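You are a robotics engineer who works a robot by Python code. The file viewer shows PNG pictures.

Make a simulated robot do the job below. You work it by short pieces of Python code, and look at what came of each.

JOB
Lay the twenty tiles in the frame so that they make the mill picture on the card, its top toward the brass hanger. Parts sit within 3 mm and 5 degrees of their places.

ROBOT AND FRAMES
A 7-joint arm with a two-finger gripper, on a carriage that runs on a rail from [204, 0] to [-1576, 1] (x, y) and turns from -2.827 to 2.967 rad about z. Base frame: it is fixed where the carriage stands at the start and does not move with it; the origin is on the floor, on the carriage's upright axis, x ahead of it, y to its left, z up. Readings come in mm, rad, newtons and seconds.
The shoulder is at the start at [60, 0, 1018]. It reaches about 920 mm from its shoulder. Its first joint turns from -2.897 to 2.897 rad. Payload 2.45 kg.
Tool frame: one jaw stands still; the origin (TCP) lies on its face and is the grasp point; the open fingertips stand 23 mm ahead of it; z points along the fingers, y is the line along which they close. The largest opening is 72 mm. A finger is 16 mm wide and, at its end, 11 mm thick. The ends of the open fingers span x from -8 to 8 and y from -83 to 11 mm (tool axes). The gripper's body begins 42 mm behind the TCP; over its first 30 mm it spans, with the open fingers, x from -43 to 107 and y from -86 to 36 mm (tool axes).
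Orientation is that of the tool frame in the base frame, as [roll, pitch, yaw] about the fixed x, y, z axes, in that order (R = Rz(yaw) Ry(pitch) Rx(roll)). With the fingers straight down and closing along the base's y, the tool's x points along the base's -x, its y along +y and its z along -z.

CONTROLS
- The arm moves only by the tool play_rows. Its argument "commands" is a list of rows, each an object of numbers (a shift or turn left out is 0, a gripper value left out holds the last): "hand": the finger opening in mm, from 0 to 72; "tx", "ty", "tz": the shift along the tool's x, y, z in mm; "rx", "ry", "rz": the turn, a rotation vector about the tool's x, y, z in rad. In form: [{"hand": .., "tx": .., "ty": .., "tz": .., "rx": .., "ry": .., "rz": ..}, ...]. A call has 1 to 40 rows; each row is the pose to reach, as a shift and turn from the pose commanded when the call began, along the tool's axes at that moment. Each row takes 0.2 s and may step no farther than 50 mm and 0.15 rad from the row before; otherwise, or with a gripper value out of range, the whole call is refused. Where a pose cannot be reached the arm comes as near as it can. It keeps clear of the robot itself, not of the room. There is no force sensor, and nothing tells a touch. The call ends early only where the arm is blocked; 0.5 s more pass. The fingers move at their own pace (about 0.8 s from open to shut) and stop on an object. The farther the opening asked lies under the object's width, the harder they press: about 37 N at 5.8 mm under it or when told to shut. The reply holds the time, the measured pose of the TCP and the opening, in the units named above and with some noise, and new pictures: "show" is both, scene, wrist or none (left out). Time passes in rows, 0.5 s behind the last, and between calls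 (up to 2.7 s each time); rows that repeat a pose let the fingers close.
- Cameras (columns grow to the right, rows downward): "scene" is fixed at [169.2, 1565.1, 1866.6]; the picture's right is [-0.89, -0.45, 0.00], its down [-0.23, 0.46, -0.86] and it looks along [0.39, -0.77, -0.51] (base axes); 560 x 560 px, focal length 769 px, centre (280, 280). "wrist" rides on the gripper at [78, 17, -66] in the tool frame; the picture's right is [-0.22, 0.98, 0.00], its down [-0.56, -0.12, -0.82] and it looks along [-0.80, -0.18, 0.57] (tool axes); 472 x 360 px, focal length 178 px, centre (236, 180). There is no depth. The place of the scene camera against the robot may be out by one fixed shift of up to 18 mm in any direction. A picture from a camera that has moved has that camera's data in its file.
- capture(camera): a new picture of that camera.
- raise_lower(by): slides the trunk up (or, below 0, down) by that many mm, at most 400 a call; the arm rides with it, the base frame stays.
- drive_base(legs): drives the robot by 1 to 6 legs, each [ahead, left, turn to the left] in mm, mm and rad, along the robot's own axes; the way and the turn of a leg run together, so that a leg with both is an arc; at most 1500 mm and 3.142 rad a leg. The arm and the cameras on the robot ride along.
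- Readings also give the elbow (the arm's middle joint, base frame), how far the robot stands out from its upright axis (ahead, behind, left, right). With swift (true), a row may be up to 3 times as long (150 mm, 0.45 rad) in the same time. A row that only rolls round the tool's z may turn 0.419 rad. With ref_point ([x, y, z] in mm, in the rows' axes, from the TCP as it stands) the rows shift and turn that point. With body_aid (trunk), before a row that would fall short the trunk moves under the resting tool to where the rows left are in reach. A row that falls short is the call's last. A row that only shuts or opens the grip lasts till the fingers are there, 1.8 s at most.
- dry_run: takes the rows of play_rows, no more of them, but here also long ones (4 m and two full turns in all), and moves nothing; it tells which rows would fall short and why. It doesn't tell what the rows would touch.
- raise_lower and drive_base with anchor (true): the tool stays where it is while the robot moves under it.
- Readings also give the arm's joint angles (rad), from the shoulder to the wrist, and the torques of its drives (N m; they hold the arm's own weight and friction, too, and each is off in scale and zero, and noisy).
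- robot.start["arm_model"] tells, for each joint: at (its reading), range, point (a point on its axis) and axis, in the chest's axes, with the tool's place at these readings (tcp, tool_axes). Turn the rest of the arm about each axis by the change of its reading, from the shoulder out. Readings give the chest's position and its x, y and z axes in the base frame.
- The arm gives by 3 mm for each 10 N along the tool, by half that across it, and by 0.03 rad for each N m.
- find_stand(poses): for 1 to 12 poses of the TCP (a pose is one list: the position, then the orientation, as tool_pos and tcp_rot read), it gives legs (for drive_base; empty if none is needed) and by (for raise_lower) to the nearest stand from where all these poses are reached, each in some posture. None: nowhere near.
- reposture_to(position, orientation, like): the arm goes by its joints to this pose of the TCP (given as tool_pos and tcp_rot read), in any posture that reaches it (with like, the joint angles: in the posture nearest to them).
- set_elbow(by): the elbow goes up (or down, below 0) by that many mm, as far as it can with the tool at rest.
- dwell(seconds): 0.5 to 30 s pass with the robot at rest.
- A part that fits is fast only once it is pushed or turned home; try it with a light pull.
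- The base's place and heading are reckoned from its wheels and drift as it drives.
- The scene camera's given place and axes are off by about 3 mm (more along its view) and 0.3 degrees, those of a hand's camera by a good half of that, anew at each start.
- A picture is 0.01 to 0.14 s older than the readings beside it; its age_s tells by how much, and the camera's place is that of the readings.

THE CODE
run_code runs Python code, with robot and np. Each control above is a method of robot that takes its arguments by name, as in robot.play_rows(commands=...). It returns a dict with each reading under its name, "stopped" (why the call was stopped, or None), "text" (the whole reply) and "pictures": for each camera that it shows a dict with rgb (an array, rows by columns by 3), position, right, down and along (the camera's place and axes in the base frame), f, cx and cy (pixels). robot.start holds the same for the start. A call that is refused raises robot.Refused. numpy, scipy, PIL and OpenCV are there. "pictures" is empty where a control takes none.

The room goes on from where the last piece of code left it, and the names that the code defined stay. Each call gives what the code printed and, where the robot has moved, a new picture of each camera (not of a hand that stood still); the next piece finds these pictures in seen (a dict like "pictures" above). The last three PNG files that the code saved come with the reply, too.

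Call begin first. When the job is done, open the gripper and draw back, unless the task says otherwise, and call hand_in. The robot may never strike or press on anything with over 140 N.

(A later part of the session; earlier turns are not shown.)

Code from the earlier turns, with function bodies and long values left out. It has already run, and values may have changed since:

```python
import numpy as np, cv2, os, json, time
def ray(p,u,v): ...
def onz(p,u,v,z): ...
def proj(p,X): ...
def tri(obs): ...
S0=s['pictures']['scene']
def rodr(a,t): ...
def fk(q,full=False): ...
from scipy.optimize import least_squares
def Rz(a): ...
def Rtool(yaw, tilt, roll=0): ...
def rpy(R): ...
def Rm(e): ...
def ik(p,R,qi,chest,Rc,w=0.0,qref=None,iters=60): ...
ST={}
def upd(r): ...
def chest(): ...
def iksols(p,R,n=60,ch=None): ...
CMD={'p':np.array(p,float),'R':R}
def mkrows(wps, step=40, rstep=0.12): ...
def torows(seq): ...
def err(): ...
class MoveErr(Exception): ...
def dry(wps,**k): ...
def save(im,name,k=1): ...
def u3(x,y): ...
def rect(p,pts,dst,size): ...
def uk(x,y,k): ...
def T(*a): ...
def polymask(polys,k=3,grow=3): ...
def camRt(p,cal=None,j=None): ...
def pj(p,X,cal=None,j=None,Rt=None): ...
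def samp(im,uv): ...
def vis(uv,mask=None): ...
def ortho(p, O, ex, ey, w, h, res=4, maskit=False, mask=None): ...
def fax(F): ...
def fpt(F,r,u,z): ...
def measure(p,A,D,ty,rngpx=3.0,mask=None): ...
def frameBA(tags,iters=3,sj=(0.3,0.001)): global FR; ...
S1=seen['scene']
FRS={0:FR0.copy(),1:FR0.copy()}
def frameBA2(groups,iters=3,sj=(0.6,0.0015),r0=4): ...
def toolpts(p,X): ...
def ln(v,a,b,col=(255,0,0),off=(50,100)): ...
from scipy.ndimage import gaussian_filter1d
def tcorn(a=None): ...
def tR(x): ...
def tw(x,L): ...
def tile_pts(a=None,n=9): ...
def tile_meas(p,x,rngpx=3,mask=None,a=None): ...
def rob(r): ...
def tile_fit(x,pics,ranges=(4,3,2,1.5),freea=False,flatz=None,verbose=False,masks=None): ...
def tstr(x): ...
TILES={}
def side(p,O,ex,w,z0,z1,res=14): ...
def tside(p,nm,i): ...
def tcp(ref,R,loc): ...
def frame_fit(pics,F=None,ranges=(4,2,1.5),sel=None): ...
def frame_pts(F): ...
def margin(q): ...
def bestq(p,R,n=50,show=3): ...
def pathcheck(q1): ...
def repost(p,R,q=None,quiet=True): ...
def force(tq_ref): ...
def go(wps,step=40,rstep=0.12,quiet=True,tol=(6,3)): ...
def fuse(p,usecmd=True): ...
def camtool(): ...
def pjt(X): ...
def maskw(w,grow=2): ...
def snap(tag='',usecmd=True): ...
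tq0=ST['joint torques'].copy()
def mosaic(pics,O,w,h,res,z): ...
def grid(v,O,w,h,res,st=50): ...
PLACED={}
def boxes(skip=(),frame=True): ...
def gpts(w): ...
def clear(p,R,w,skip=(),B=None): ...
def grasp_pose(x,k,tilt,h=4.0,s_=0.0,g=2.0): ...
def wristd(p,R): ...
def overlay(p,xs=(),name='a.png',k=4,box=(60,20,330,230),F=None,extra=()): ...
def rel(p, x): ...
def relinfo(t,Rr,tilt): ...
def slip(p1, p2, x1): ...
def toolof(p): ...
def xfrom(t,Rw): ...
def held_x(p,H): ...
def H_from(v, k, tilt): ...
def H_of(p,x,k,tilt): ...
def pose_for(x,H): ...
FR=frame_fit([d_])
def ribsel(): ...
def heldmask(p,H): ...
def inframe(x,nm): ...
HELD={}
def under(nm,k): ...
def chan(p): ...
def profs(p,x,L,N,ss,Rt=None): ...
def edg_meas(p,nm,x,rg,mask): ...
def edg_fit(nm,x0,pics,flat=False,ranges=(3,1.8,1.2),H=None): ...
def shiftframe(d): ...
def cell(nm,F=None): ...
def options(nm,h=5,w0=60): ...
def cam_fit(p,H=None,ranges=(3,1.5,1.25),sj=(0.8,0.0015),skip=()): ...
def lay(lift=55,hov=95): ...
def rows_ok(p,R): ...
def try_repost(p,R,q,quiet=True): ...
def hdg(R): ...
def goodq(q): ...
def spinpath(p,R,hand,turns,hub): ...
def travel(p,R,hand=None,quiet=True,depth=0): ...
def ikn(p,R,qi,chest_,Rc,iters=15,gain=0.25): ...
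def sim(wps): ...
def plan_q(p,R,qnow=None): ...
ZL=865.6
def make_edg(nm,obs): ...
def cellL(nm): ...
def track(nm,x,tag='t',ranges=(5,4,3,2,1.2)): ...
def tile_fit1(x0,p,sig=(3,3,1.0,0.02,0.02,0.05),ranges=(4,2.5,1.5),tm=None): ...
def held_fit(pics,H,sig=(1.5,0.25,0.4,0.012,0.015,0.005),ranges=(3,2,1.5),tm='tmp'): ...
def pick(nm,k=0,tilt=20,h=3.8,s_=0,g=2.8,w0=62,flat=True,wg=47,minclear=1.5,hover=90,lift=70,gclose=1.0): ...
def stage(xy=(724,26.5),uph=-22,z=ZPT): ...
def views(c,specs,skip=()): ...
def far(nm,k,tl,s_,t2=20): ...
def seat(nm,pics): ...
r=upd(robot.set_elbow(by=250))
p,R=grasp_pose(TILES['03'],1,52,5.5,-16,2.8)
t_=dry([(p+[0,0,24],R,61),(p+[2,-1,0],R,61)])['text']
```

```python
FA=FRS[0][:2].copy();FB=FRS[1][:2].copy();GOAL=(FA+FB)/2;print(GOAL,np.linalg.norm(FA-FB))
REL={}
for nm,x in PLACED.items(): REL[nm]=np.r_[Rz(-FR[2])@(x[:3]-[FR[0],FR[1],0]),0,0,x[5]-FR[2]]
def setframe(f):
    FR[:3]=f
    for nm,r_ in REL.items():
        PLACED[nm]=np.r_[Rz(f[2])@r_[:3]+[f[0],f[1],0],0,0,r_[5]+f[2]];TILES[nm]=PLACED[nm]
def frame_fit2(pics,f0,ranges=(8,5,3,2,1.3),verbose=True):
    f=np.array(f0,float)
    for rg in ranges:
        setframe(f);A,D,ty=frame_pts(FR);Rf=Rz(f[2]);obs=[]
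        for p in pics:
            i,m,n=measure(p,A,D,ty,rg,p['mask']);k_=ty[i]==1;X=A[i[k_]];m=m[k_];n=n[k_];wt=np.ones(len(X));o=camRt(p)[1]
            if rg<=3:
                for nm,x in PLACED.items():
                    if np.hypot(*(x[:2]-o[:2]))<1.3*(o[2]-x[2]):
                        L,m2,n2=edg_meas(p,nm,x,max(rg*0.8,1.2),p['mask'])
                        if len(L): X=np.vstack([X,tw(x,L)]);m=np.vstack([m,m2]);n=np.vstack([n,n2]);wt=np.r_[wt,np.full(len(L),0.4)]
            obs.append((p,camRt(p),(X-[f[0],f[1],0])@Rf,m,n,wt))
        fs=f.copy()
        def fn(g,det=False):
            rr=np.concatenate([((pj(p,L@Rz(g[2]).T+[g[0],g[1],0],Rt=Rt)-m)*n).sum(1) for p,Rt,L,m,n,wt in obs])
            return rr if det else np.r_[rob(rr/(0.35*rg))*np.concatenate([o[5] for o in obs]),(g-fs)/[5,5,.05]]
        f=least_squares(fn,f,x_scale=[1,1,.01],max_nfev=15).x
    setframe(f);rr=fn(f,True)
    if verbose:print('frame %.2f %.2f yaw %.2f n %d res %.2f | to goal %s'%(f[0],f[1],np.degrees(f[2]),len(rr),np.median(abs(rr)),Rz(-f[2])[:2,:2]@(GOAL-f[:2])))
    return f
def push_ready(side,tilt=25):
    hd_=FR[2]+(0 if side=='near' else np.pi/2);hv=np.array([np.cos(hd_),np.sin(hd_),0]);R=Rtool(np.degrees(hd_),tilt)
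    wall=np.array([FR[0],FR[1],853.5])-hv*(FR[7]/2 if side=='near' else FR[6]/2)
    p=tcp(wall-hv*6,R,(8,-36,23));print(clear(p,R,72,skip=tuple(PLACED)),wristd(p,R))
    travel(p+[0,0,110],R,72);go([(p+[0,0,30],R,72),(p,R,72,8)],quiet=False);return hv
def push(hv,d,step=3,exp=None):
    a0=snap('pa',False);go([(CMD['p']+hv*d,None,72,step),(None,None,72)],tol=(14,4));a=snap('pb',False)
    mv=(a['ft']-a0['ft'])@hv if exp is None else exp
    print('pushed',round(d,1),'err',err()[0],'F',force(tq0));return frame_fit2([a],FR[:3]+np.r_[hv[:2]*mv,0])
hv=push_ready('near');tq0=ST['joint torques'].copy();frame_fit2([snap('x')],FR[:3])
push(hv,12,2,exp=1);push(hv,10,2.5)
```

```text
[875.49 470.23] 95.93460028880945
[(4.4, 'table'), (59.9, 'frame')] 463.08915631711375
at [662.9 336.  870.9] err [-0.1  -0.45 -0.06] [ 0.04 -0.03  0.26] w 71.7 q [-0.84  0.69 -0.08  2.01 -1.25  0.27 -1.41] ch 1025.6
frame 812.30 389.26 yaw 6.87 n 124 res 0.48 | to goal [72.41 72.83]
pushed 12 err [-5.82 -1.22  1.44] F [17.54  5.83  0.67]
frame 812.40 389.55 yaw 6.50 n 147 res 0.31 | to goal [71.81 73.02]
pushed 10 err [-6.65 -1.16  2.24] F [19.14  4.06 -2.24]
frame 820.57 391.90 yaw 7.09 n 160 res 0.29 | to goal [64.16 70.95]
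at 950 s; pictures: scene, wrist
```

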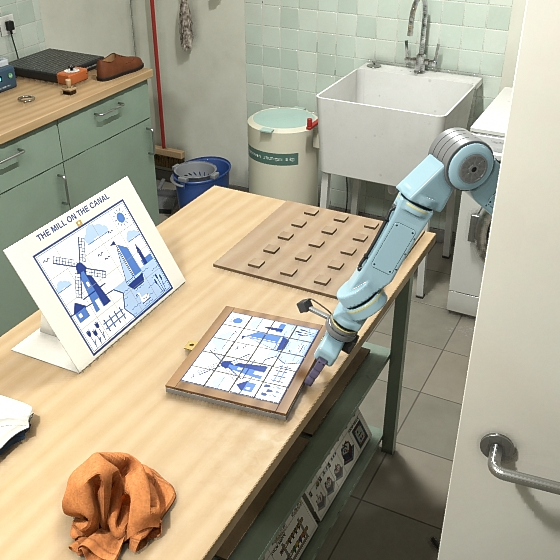

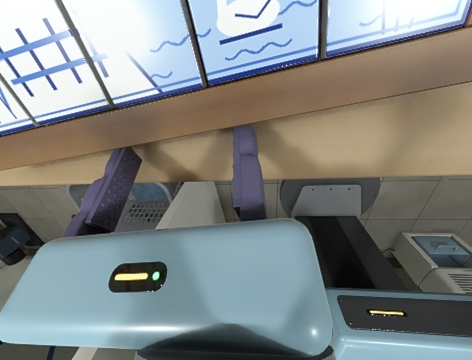

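```python
def togo(hv): return float((np.r_[GOAL-FR[:2],0])@hv)
def finish_push(hv):
    for i in range(6):
        d=togo(hv)
        if d<0.6:break
        stp=min(28,d-3) if d>8 else d
        push(hv,stp,3 if stp>8 else 1.5)
        if err()[0][2]>6: print('riding up');break
    go([(CMD['p']-hv*12,None,72,3),(CMD['p']-hv*12+[0,0,30],None,72,10),(CMD['p']+hv*40+[0,0,120],None,72)])
    return frame_fit2([snap('x')],FR[:3])
finish_push(hv)
hv=push_ready('right');tq0=ST['joint torques'].copy();frame_fit2([snap('x')],FR[:3])
push(hv,12,2,exp=1);push(hv,10,2.5)
```

```text
pushed 28 err [-7.67  0.53  2.44] F [18.92  2.12 -1.23]
frame 846.19 395.55 yaw 7.93 n 139 res 0.37 | to goal [39.31 69.93]
pushed 28 err [-6.88  1.32  3.44] F [20.41  3.5  -1.93]
frame 874.71 398.62 yaw 7.72 n 137 res 0.36 | to goal [10.38 70.85]
pushed 6.0 err [-7.81  1.44  4.04] F [20.73  5.05 -2.03]
frame 880.29 398.98 yaw 8.20 n 141 res 0.36 | to goal [ 5.4  71.21]
pushed 3.4 err [-6.07  1.55  2.54] F [20.    3.73 -0.95]
frame 884.30 399.71 yaw 8.31 n 131 res 0.35 | to goal [ 1.47 71.05]
frame 883.64 400.75 yaw 7.76 n 499 res 0.30 | to goal [ 1.31 69.94]
[(4.4, 'table'), (48.6, 'table')] 710.7777319175876
at [944.1 226.5 870.9] err [ 0.32  0.42 -0.06] [ 0.06 -0.13  0.09] w 72.1 q [-0.37  1.27 -0.52  0.72  0.52  1.57  0.85] ch 1024.5
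frame 883.70 399.13 yaw 7.81 n 97 res 0.23 | to goal [ 1.52 71.55]
pushed 12 err [ 0.34 -5.97  0.54] F [ 0.02 13.97  0.14]
frame 883.69 400.11 yaw 7.78 n 114 res 0.57 | to goal [ 1.36 70.59]
pushed 10 err [ 1.49 -8.48  1.54] F [-2.21 17.25 -2.95]
frame 883.24 407.95 yaw 8.19 n 105 res 0.41 | to goal [ 1.19 62.75]
at 973 s; pictures: scene, wrist
```

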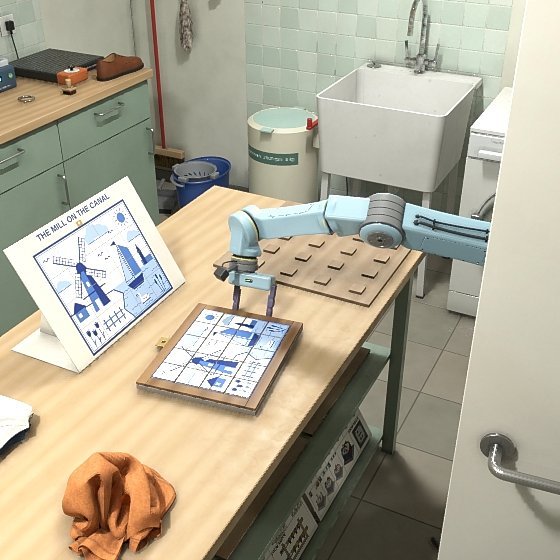

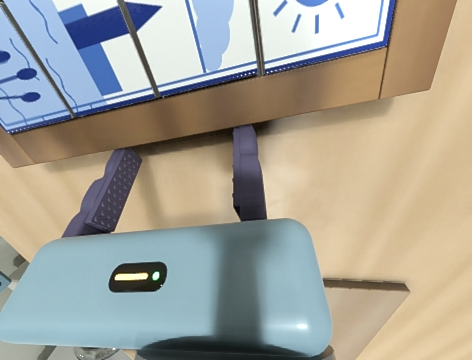

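```python
cpt=CMD['p']+CMD['R']@np.array([8,-36,23.]);dR=Rz(np.radians(-2.2));go([(cpt+dR@(CMD['p']-cpt),dR@CMD['R'],72)],tol=(14,4))
hv=np.array([np.cos(np.radians(96.8)),np.sin(np.radians(96.8)),0])
finish_push(hv)
print(np.linalg.norm(FR[:2]-FA),np.linalg.norm(FR[:2]-FB))
```

```text
pushed 28 err [ 0.79 -8.23  1.04] F [ 1.06 17.68 -2.67]
frame 880.38 435.43 yaw 6.99 n 113 res 0.85 | to goal [-0.63 35.14]
pushed 28 err [ 2.51 -7.54  2.74] F [ 0.27 19.14 -3.76]
frame 877.68 463.26 yaw 6.65 n 118 res 0.60 | to goal [-1.37  7.17]
pushed 7.2 err [ 0.96 -8.46  1.74] F [-1.55 17.64 -2.8 ]
frame 877.16 470.61 yaw 6.56 n 111 res 1.10 | to goal [-1.71 -0.18]
clock: 981.8
tool_pos: [927.3, 338.7, 974.5]
tcp_rot: [-3.139, -0.433, 1.666]
width: 71.9
joint angles: [-0.426, 1.328, -0.564, 0.23, 0.384, 1.848, 1.196]
joint torques: [-0.83, -34.48, -1.59, -7.62, 0.48, 0.23, 0.02]
elbow: [630.7, 146.3, 1091.3]
out of reach, approached as far as the arm can: row 10 (row 10: the arm is stretched; short by 19.0 mm and 0.0 rad)
joints allow a turn about the tool's z of: [1.745, -4.189]
trunk travel left (down, up): [-508.0, 82.0]
robot x, y, heading: [200.2, 1.4, 0.001]
stands out: [791.0, 1986.0, 409.0, 218.0]
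chest position: [200.9, -0.1, 1026.6]
chest axes: [[1.0, 0.0014, 0.0], [-0.0014, 1.0, -0.0001], [0.0, 0.0001, 1.0]]
err [ -0.81 -10.18 -16.46] [-0.2   0.12 -0.05]
Traceback (most recent call last):
  File "code82", line 4, in <module>
    finish_push(hv)
    ~~~~~~~~~~~^^^^
  File "code81", line 10, in finish_push
    go([(CMD['p']-hv*12,None,72,3),(CMD['p']-hv*12+[0,0,30],None,72,10),(CMD['p']+hv*40+[0,0,120],None,72)])
    ~~^^^^^^^^^^^^^^^^^^^^^^^^^^^^^^^^^^^^^^^^^^^^^^^^^^^^^^^^^^^^^^^^^^^^^^^^^^^^^^^^^^^^^^^^^^^^^^^^^^^^^^
  File "code32", line 12, in go
    raise MoveErr('move off')
MoveErr: move off
at 982 s; pictures: scene, wrist
```

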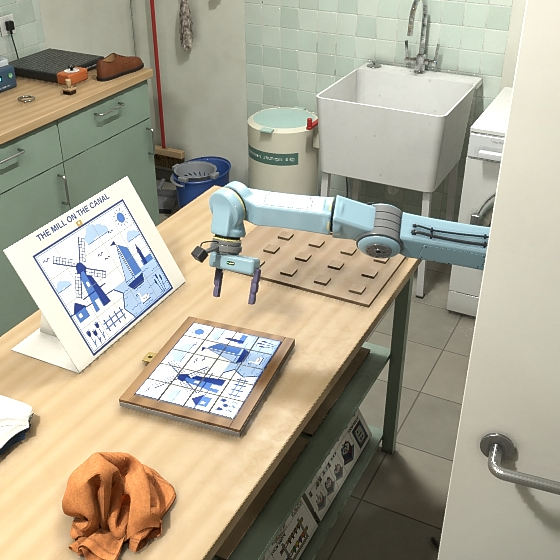

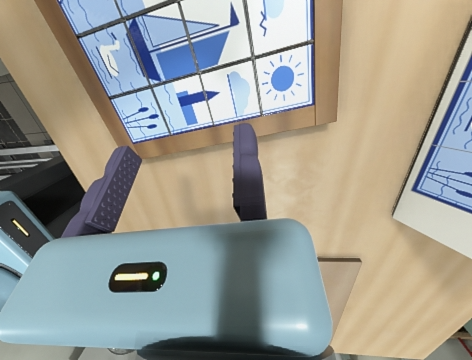

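```python
CMD['p']=ST['tool_pos'].copy();CMD['R']=Rm(ST['tcp_rot'])
go([([830,300,990],None,72)],quiet=False,tol=(25,4));CMD['p']=ST['tool_pos'].copy();CMD['R']=Rm(ST['tcp_rot'])
upd(robot.set_elbow(by=150));CMD['p']=ST['tool_pos'].copy();CMD['R']=Rm(ST['tcp_rot'])
FV=[]
for p_,y_,t_ in [([800,420,960],97,25),([830,430,1000],45,55),([860,440,925],30,45),([880,350,950],10,40),([850,470,960],15,50),([780,380,935],5,25),([770,480,935],10,35),([740,360,950],-60,10),([720,380,950],-150,0),([740,330,930],-173,0)]:
    p_=np.array(p_,float);R=Rtool(y_,t_)
    if wristd(p_,R)>722: print('skip',p_,wristd(p_,R));continue
    try: travel(p_,R,72)
    except MoveErr as e:
        print('err',p_,e);break
    FV.append(snap('fv'))
print(len(FV),ST['elbow'])
for a in FV: frame_fit2([a],FR[:3],(4,3,2,1.3))
frame_fit2(FV,FR[:3],(3,2,1.3));print('from start %.1f, from slid place %.1f'%(np.linalg.norm(FR[:2]-FA),np.linalg.norm(FR[:2]-FB)))
```

```text
at [833.  300.4 990. ] err [3.  0.4 0. ] [ 0.25 -0.25 -0.01] w 71.9 q [-0.68  0.88 -0.59  1.28  0.56  1.41  0.93] ch 1027.0
err [740. 360. 950.] no travel
7 [ 492.2  243.8 1252.1]
frame 877.41 468.97 yaw 6.44 n 545 res 0.31 | to goal [-1.77  1.47]
frame 876.47 470.53 yaw 6.73 n 880 res 0.28 | to goal [-1.01 -0.18]
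frame 877.87 469.16 yaw 6.52 n 786 res 0.43 | to goal [-2.24  1.34]
frame 877.72 470.64 yaw 6.35 n 570 res 0.29 | to goal [-2.27 -0.16]
frame 875.31 471.00 yaw 6.59 n 928 res 0.33 | to goal [ 0.09 -0.79]
frame 877.14 471.03 yaw 6.76 n 521 res 0.47 | to goal [-1.74 -0.61]
frame 877.42 470.12 yaw 6.91 n 437 res 0.35 | to goal [-1.91  0.34]
frame 877.15 470.49 yaw 6.76 n 3306 res 0.44 | to goal [-1.68 -0.06]
from start 49.3, from slid place 46.6
at 995 s; pictures: scene, wrist
```

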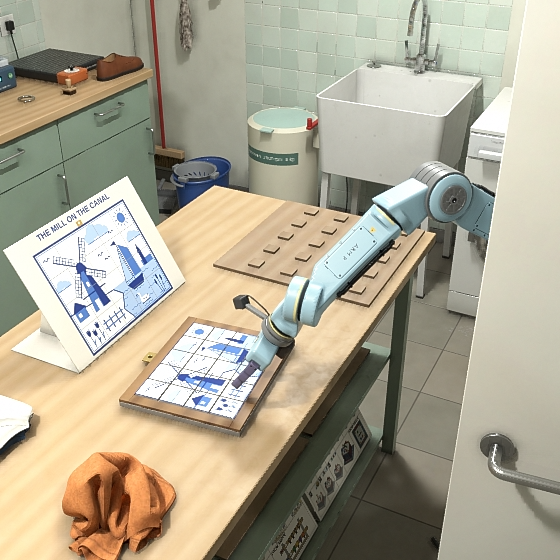

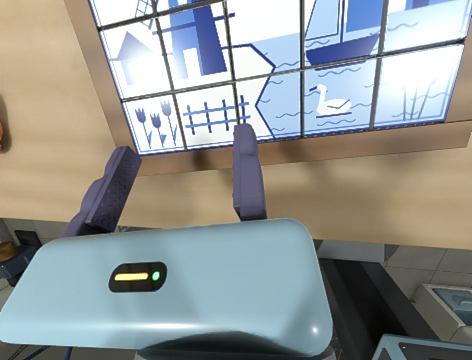

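```python
go([([760,200,1020],Rtool(10,35),72),([720,-50,1040],Rtool(-10,30),72)],quiet=False)
SC=[robot.capture(camera='scene')['pictures']['scene'] for i in range(4)]
S2=dict(SC[0]);S2['rgb']=np.mean([q['rgb'] for q in SC],0).astype(np.uint8)
def scene_frame(S,f0,shift=np.zeros(3),fitshift=False):
    im=S['rgb'].astype(np.float32);f=np.array(f0,float);sh=shift.copy()
    def pr(X,sh): return proj(S,X+sh)-0.5
    for rg in (7,4,2,1.5):
        F=np.r_[f,FR[3:]];A,D,ty=frame_pts(F);A,D=A[ty==1],D[ty==1];L=(A-[f[0],f[1],0])@Rz(f[2])
        uv=pr(A,sh);t=pr(A+D,sh)-uv;t/=np.linalg.norm(t,axis=1)[:,None];n=np.stack([-t[:,1],t[:,0]],1)
        ss=np.arange(-rg-1,rg+1.01,0.0625);G=uv[:,None,None]+ss[None,:,None,None]*n[:,None,None]+np.arange(-2,2.1,1)[None,None,:,None]*t[:,None,None]
        p_=samp(im,G).mean(2);g=gaussian_filter1d(np.linalg.norm(p_[:,24:-8]-p_[:,8:-24],axis=-1),4,axis=1)*np.exp(-0.5*(ss[16:-16]/rg)**2);m=uv+ss[16:-16][g.argmax(1)][:,None]*n
        def fn(y):
            ff,s2=(f,np.r_[y[:2],0]) if fitshift else (y,sh)
            return rob(((pr(L@Rz(ff[2]).T+[ff[0],ff[1],0],s2)-m)*n).sum(1)/(0.3*rg))
        o=least_squares(fn,sh[:2] if fitshift else f,x_scale=[1,1] if fitshift else [1,1,.01])
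        if fitshift: sh=np.r_[o.x,0]
        else: f=o.x
    return sh if fitshift else f
sh0=np.mean([onz(S0,*uk(a_,b_,3)+np.array([.5,160.5]),863.3)-fpt(FRS[0],r_*FR[6]/2,u_*FR[7]/2,863.3) for (a_,b_),r_,u_ in [((632,460),1,1),((945,523),1,-1),((798,793),-1,-1),((435,706),-1,1)]],0);print(sh0)
sh=scene_frame(S0,FRS[0][:3],sh0,True);print(sh)
f0=scene_frame(S0,FRS[0][:3],sh);f1=scene_frame(S1,FRS[1][:3],sh);f2=scene_frame(S2,FR[:3],sh)
for f in (f0,f1,f2):print(f[:2],np.degrees(f[2]))
print('scene: slide %.1f now-start %.1f now-slid %.1f'%(np.linalg.norm((f1-f0)[:2]),np.linalg.norm((f2-f0)[:2]),np.linalg.norm((f2-f1)[:2])))
for a in FV: print(cam_fit(a,sj=(1.0,0.002)))
for nm in sorted(PLACED):
    x,info=edg_fit(nm,cellL(nm),FV);e=inframe(x,nm);e[2]=x[2]-ZL;print(nm,e,info)
up,rt=fax(FR)
acc=[]
for a in FV:
    im,m=ortho(a,[FR[0],FR[1],ZL],rt,-up,340,330,3,True,a['mask']);im=im.astype(np.float32);im[~m]=np.nan;acc.append(im)
import warnings;warnings.simplefilter('ignore')
save(np.nan_to_num(np.nanmedian(acc,0)),'a.png');save(np.hstack([S0['rgb'][170:460,0:440],S2['rgb'][170:460,0:440]]),'b.png',1.8)
```

```text
at [ 718.   -50.1 1039.7] err [-2.  -0.1 -0.3] [ 0.2  -0.18 -0.07] w 71.9 q [ 0.44  0.23  0.4   2.2   2.62 -0.28  0.71] ch 1025.0
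[ 10.   -10.57  -0.  ]
[12.42 -9.86  0.  ]
[842.1  435.77] 6.805626766280097
[909.49 506.1 ] 6.453651656162413
[877.25 471.65] 6.606013154936792
scene: slide 97.4 now-start 50.2 now-slid 47.2
j [-0.1   1.06 -0.05] [0.05 0.01 0.18] n 0/32/525 res 0.33
j [0.68 0.88 0.43] [-0.21  0.06 -0.04] n 0/47/836 res 0.28
j [-0.7  2.5  0.1] [-0.32 -0.02  0.17] n 0/33/763 res 0.30
j [0.04 0.47 1.45] [-0.3   0.06  0.26] n 0/35/540 res 0.28
j [2.03 0.92 0.39] [-0.34  0.07  0.09] n 0/43/911 res 0.28
j [-0.12 -0.42  1.06] [-0.14 -0.11 -0.01] n 0/25/394 res 0.32
j [-0.35  0.76 -0.89] [-0.15  0.05 -0.01] n 0/23/413 res 0.49
00 [ 0.17  0.56  0.11 -0.32  0.29 -0.28] n 148 res 0.08
01 [-0.14 -0.08 -0.01 -0.05  0.22 -0.04] n 159 res 0.08
02 [ 0.17 -0.13 -0.1   0.11  0.14  0.05] n 220 res 0.13
03 [ 0.34 -0.16 -0.3   0.53 -0.14  0.12] n 199 res 0.15
04 [ 0.35  0.24 -0.08 -0.56 -0.21 -0.17] n 349 res 0.15
10 [ 0.33  0.25 -0.05 -0.34 -0.24 -0.19] n 91 res 0.08
11 [ 0.43  0.06  0.07 -0.24 -0.01  0.17] n 214 res 0.11
12 [ 0.23 -0.22  0.04  0.23 -0.66 -0.01] n 141 res 0.15
13 [ 0.13 -0.1  -0.03 -0.33  0.09  0.01] n 263 res 0.10
14 [ 0.41  0.37 -0.15 -0.81 -0.17  0.01] n 224 res 0.14
20 [ 0.42 -0.06 -0.26 -0.39  0.59  0.41] n 316 res 0.14
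21 [ 0.12 -0.05  0.02  0.27  0.17 -0.21] n 296 res 0.14
22 [ 0.01 -0.2   0.06 -2.73 -1.94 -0.71] n 95 res 0.14
23 [ 0.44 -0.22 -0.12  0.34 -0.26 -0.23] n 419 res 0.14
24 [ 1.24 -0.07 -0.15 -0.75  0.03  0.88] n 280 res 0.13
30 [ 0.07  0.5   0.41 -0.2   0.12  0.22] n 238 res 0.15
31 [ 0.04 -0.54 -0.39  0.52  0.21 -0.05] n 347 res 0.17
32 [ 1.05 -0.51 -0.04 -0.07  0.24 -0.18] n 305 res 0.13
33 [1.   0.06 0.48 1.23 1.61 0.08] n 242 res 0.23
34 [ 0.85  1.18 -0.3  -3.16 -0.49  0.22] n 259 res 0.13
at 998 s; pictures: scene, wrist, a.png, b.png
```

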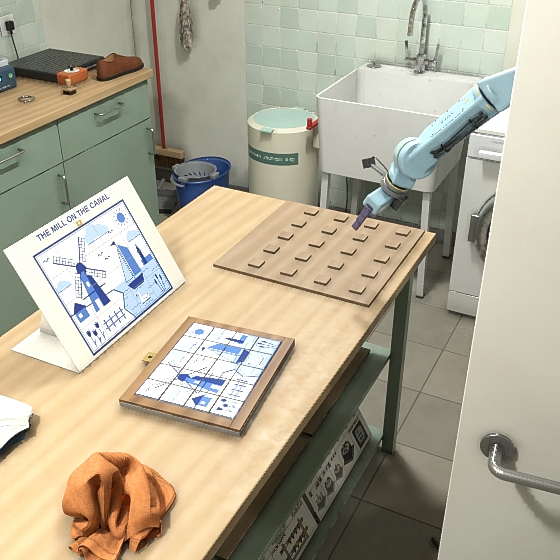

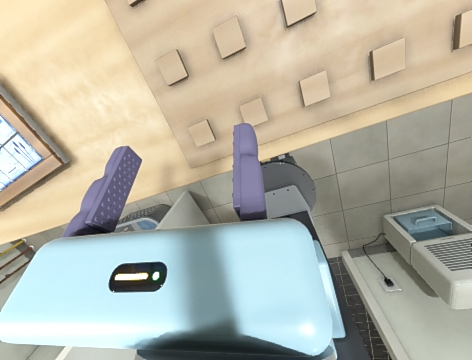

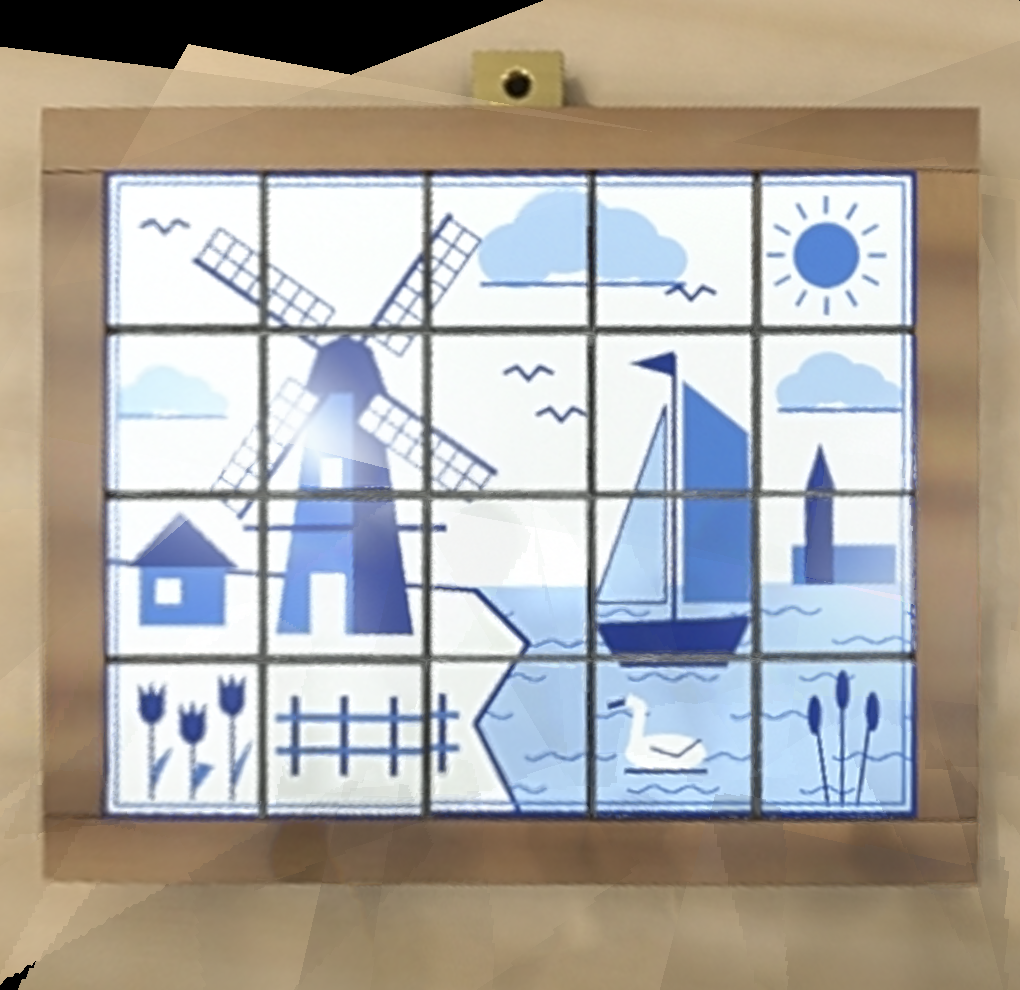

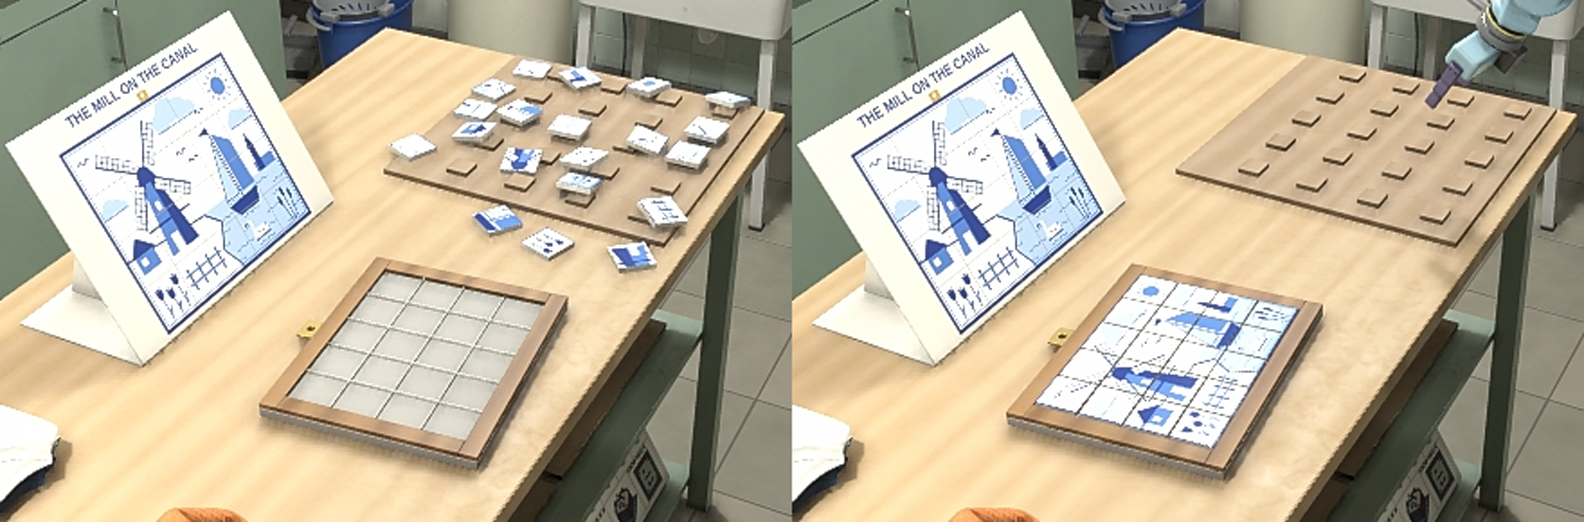

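```python
R=Rtool(np.degrees(FR[2]),45);up,rt=fax(FR)
p=tcp(fpt(FR,-FR[6]/2-4,-100,848.5),R,(-8,13,23));print(p,wristd(p,R),clear(p,R,0,skip=tuple(PLACED)),plan_q(p,R))
ph=p+[-20,-20,110];qg=plan_q(p,R);c,Rc=chest();qh,e=ikn(ph,R,qg,c,Rc);print(qh,e,pathcheck(qh))
go([(None,None,0)])
if not try_repost(ph,R,qh,quiet=False): travel(ph,R,0,quiet=False)
print(ST['elbow']);t_=dry([(p+[0,0,40],R,0),(p,R,0),(p+rt*12,R,0)])['text'];print(t_)
if 'every row' in t_:
    go([(p+[0,0,40],R,0),(p,R,0,6)],quiet=False);print(ST['elbow']);tq0=ST['joint torques'].copy()
    fa=frame_fit2([snap('x',False)],FR[:3],(3,2,1.3)).copy()
    Sx=robot.capture(camera='scene')['pictures']['scene'];g0=scene_frame(Sx,f2,sh);print(g0-f2)
```

```text
[746.68 631.47 870.42] 713.3021033356143 [(2.7, 'frame'), (27.4, 'table')] [-1.04  1.3  -0.01  0.69 -1.12  0.96 -1.97]
[-1.05  1.05 -0.    0.91 -1.12  1.   -2.  ] 1.8434887135811106e-06 (np.float64(931.7303047135614), np.float64(903.9953278725031))
repost [727.1 610.5 981. ] err [ 0.42 -0.97  0.58] [-0.19  0.06 -0.01] q [-1.06  1.05 -0.02  0.9  -1.09  1.   -2.02] path zmin 932 xmax 904
[ 442.4  324.3 1194. ]
every row is in reach
at [747.7 631.5 871.3] err [1.02 0.03 0.88] [-0.15  0.06 -0.03] w 0.1 q [-1.05  1.3  -0.03  0.68 -1.09  0.96 -1.98] ch 1025.3
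[ 457.9  347.5 1096.5]
frame 877.32 470.73 yaw 6.72 n 69 res 0.40 | to goal [-1.88 -0.29]
[ 1.92  0.19 -0.  ]
at 1008 s; pictures: scene, wrist
```

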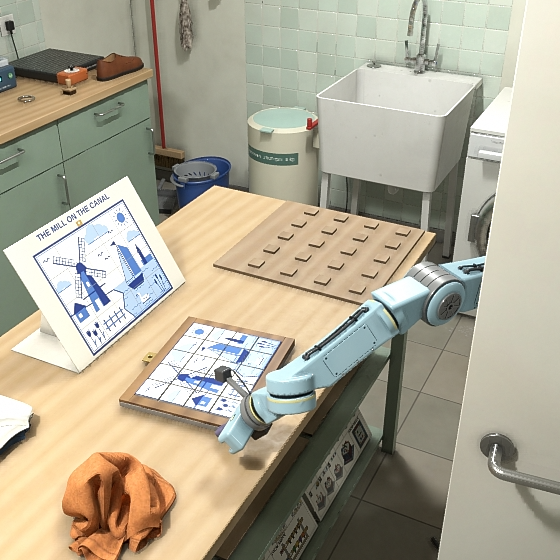

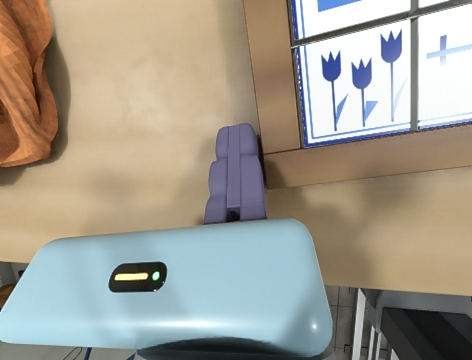

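```python
uu,rr_=np.meshgrid(np.arange(10,130,2.),np.arange(-150,150,2.));Lp=np.stack([uu.ravel(),-rr_.ravel(),np.full(uu.size,865.)],1)
def gray(S): return cv2.GaussianBlur(S['rgb'][...,0].astype(np.float32),(0,0),1.0)
def look(S,g,f): return samp(g,proj(S,Lp@Rz(f[2]).T+[f[0],f[1],0]+sh)-0.5)
ref_=look(S2,gray(S2),f2)
def scene_track(f):
    S=robot.capture(camera='scene')['pictures']['scene'];g=gray(S)
    o=least_squares(lambda y:(look(S,g,y[:3])*y[3]+y[4]-ref_)/10,np.r_[f,1,0],loss='cauchy',x_scale=[1,1,.01,.02,3],diff_step=None)
    f=o.x[:3];print('scene f %.2f %.2f %.2f  start %.1f slid %.1f'%(f[0],f[1],np.degrees(f[2]),np.linalg.norm((f-f0)[:2]),np.linalg.norm((f-f1)[:2])));return f
g_=scene_track(f2)
go([(p+rt*4,R,0,2)],tol=(12,4));g_=scene_track(g_)
for i in range(9):
    go([(CMD['p']+rt*1.3,R,0,1.3)],tol=(12,4));print(err()[0],force(tq0));g_=scene_track(g_)
    if np.linalg.norm((g_-f0)[:2])<48.95: break
go([(CMD['p']-rt*12,R,0,3),(CMD['p']-rt*12+[0,0,35],R,0,10),(ph,R,0)]);g_=scene_track(g_)
```

```text
scene f 877.26 471.66 6.60  start 50.2 slid 47.2
scene f 877.26 471.67 6.60  start 50.2 slid 47.2
[ 0.6   0.39 -0.72] [-0.64 -1.61  0.63]
scene f 877.26 471.67 6.60  start 50.2 slid 47.2
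[ 0.34  1.68 -0.72] [-1.87 -4.84 -0.48]
scene f 877.26 471.67 6.60  start 50.2 slid 47.2
[ 0.09  2.98 -0.72] [-3.21 -9.85  0.96]
scene f 877.26 471.65 6.60  start 50.2 slid 47.2
[-0.96  3.77  0.18] [ -3.13 -12.93   1.57]
scene f 877.06 471.26 6.75  start 49.8 slid 47.6
[-1.11  5.06  0.18] [ -0.67 -10.35   0.1 ]
scene f 877.01 471.16 6.78  start 49.7 slid 47.7
[-0.97  4.65  1.08] [ -2.82 -17.     1.01]
scene f 876.86 470.74 6.95  start 49.3 slid 48.1
[-2.32  4.84  1.78] [  0.78 -14.69  -1.74]
scene f 876.84 470.39 7.05  start 49.0 slid 48.4
[-3.27  4.93  1.68] [  0.04 -17.01   0.21]
scene f 876.85 469.40 7.31  start 48.4 slid 49.1
scene f 876.84 469.42 7.32  start 48.4 slid 49.1
at 1016 s; pictures: scene, wrist
```

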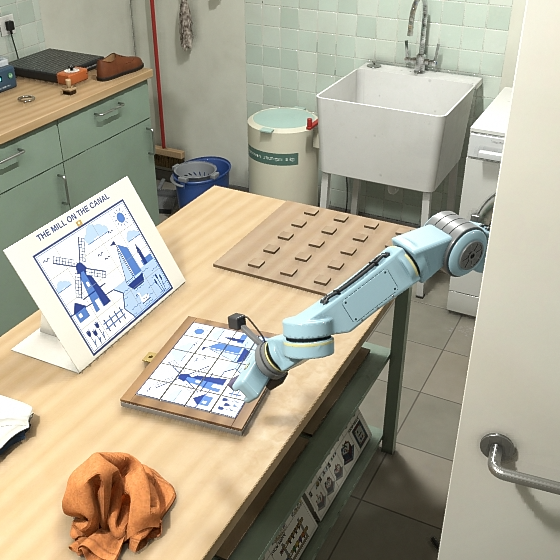

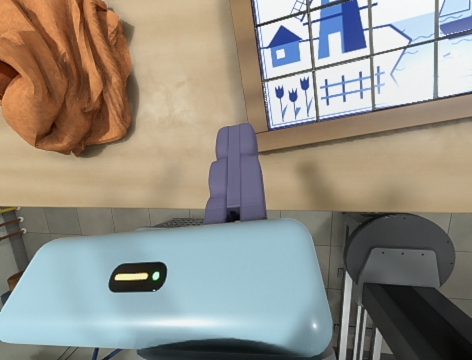

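```python
setframe(FR[:3]+(g_-f2));FV2=[]
go([([760,480,990],Rtool(10,40),72)])
for p_,y_,t_ in [([850,470,960],15,50),([880,350,950],10,40),([790,370,935],0,25),([770,340,940],-60,10),([750,370,935],-130,0),([740,350,930],-173,0),([790,400,930],-230,10),([810,420,930],-263,25)]:
    p_=np.array(p_,float);R=Rtool(y_,t_)
    if wristd(p_,R)>722: print('skip',p_,wristd(p_,R));continue
    w=[(p_,R,72)]
    if sim(w) is None or 'every row' not in dry(w)['text']: print('skip2',p_);continue
    go(w);FV2.append(snap('fv'))
print(len(FV2),ST['elbow'])
frame_fit2(FV2,FR[:3],(3,2,1.3));print('wrist: from start %.1f, from slid place %.1f'%(np.linalg.norm(FR[:2]-FA),np.linalg.norm(FR[:2]-FB)))
for rep in range(2):
    for a in FV2: cam_fit(a,sj=(1.0,0.002))
    for nm in PLACED: PLACED[nm]=edg_fit(nm,np.r_[PLACED[nm][:2],ZL,0,0,PLACED[nm][5]],FV2,True)[0]
for nm in sorted(PLACED):
    x,info=edg_fit(nm,cellL(nm),FV2);e=inframe(x,nm);e[2]=x[2]-ZL;print(nm,e,info)
save(np.vstack([overlay(a,[],None,2.6,(0,0,472,220)) for a in (FV2[0],FV2[-3],FV2[-1])]),'a.png')
go([(CMD['p']+[-40,-40,110],None,72)])
go([([620,120,1120],Rtool(80,10),72)],quiet=False)
```

```text
8 [ 537.3  237.2 1209. ]
frame 876.93 467.94 yaw 7.29 n 2606 res 0.36 | to goal [-1.15  2.45]
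wrist: from start 47.4, from slid place 48.7
00 [-0.18  0.1  -0.2  -0.11  0.29  0.01] n 103 res 0.08
01 [-0.42 -0.23 -0.13 -0.09 -0.33 -0.04] n 96 res 0.04
02 [-0.   -0.05 -0.12 -0.05  0.07  0.1 ] n 180 res 0.10
03 [ 0.02 -0.13 -0.01  0.42 -0.25  0.19] n 177 res 0.07
04 [ 0.18  0.32 -0.08 -0.22 -0.23 -0.08] n 288 res 0.10
10 [-0.04  0.21 -0.21 -0.14 -0.15 -0.26] n 45 res 0.11
11 [ 0.06  0.04 -0.19 -0.13 -0.06  0.21] n 218 res 0.08
12 [-0.03 -0.09 -0.   -0.01 -0.67 -0.05] n 144 res 0.10
13 [-0.13  0.13 -0.09  0.21 -0.04  0.13] n 363 res 0.11
14 [ 0.21  0.58 -0.1  -0.25 -0.19  0.  ] n 227 res 0.10
20 [-0.09  0.15 -0.13 -0.34  0.02  0.28] n 302 res 0.10
21 [-0.28  0.05 -0.21  0.06 -0.14  0.01] n 293 res 0.13
22 [-0.26 -0.05  0.23 -0.7  -1.5  -0.27] n 136 res 0.12
23 [ 0.24 -0.02 -0.22 -0.17 -0.22 -0.35] n 517 res 0.12
24 [ 1.01  0.12 -0.23  0.1  -0.29  0.87] n 310 res 0.13
30 [-0.06  0.29  0.02  0.41  0.21  0.57] n 162 res 0.13
31 [-0.19 -0.39 -0.34 -0.1   0.15  0.23] n 277 res 0.12
32 [ 0.81 -0.57 -0.27 -0.14  0.15 -0.14] n 351 res 0.12
33 [ 0.63  0.01 -0.13  0.13 -0.11  0.26] n 343 res 0.24
34 [ 0.55  1.17 -0.23 -1.31  0.02 -0.49] n 296 res 0.24
at [ 621.3  118.7 1120.2] err [ 1.3 -1.3  0.2] [0.23 0.17 0.08] w 71.9 q [-0.97  0.09 -0.78  2.03 -0.04  1.18  1.47] ch 1026.1
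at 1034 s; pictures: scene, wrist, a.png
```

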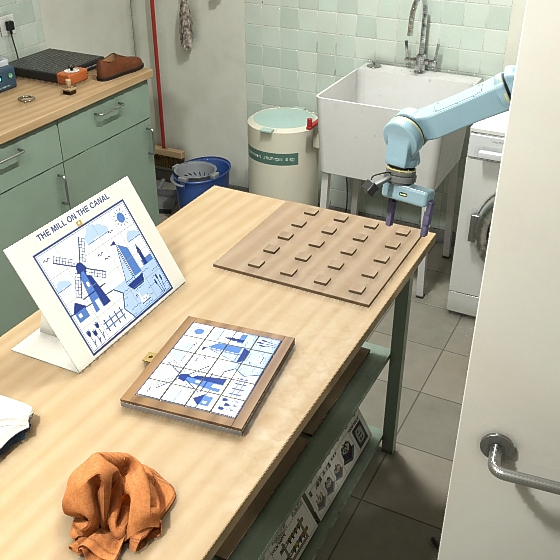

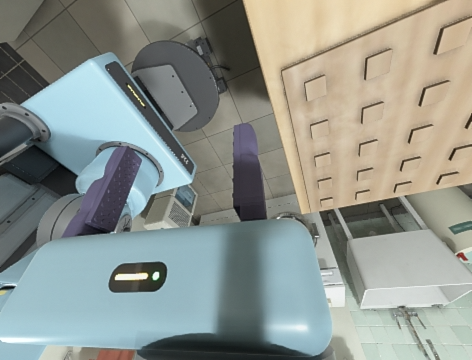

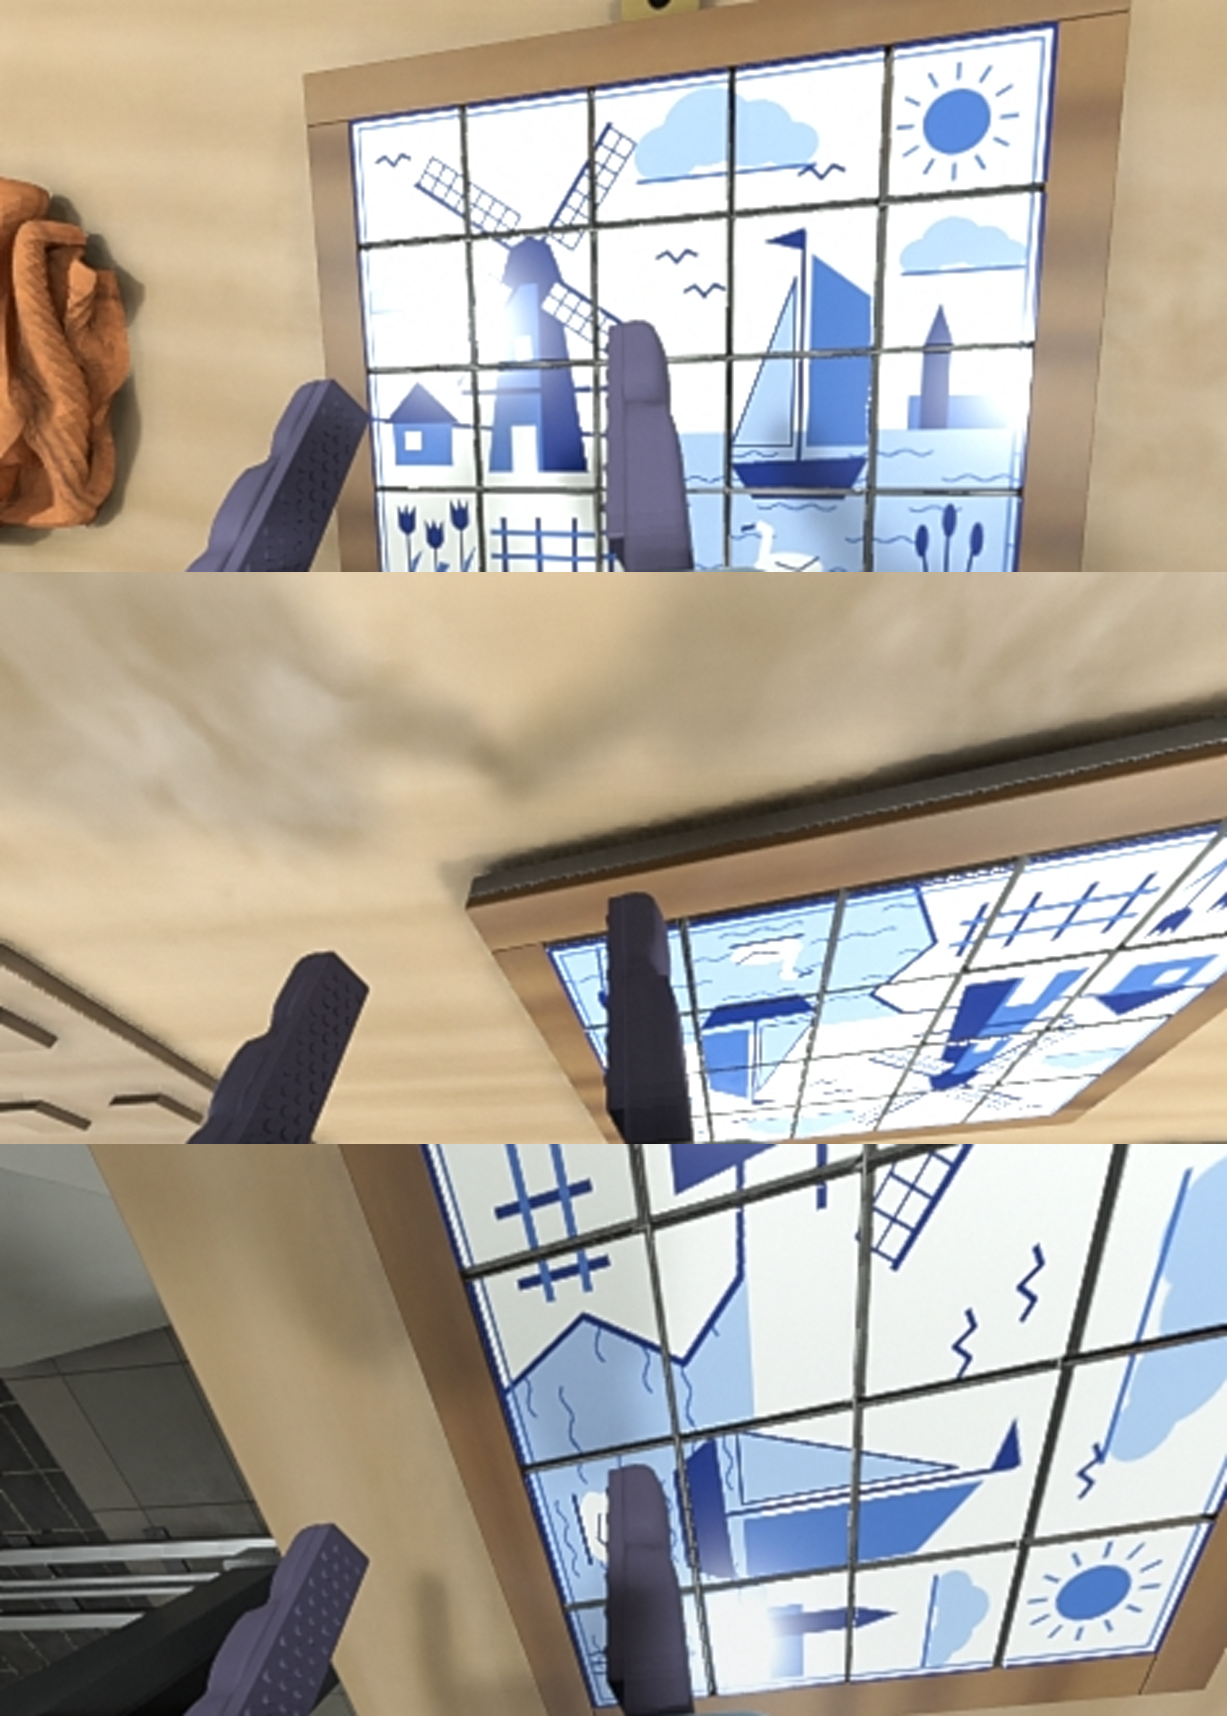

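Request:
hand_in()

```text
Handed in.
```

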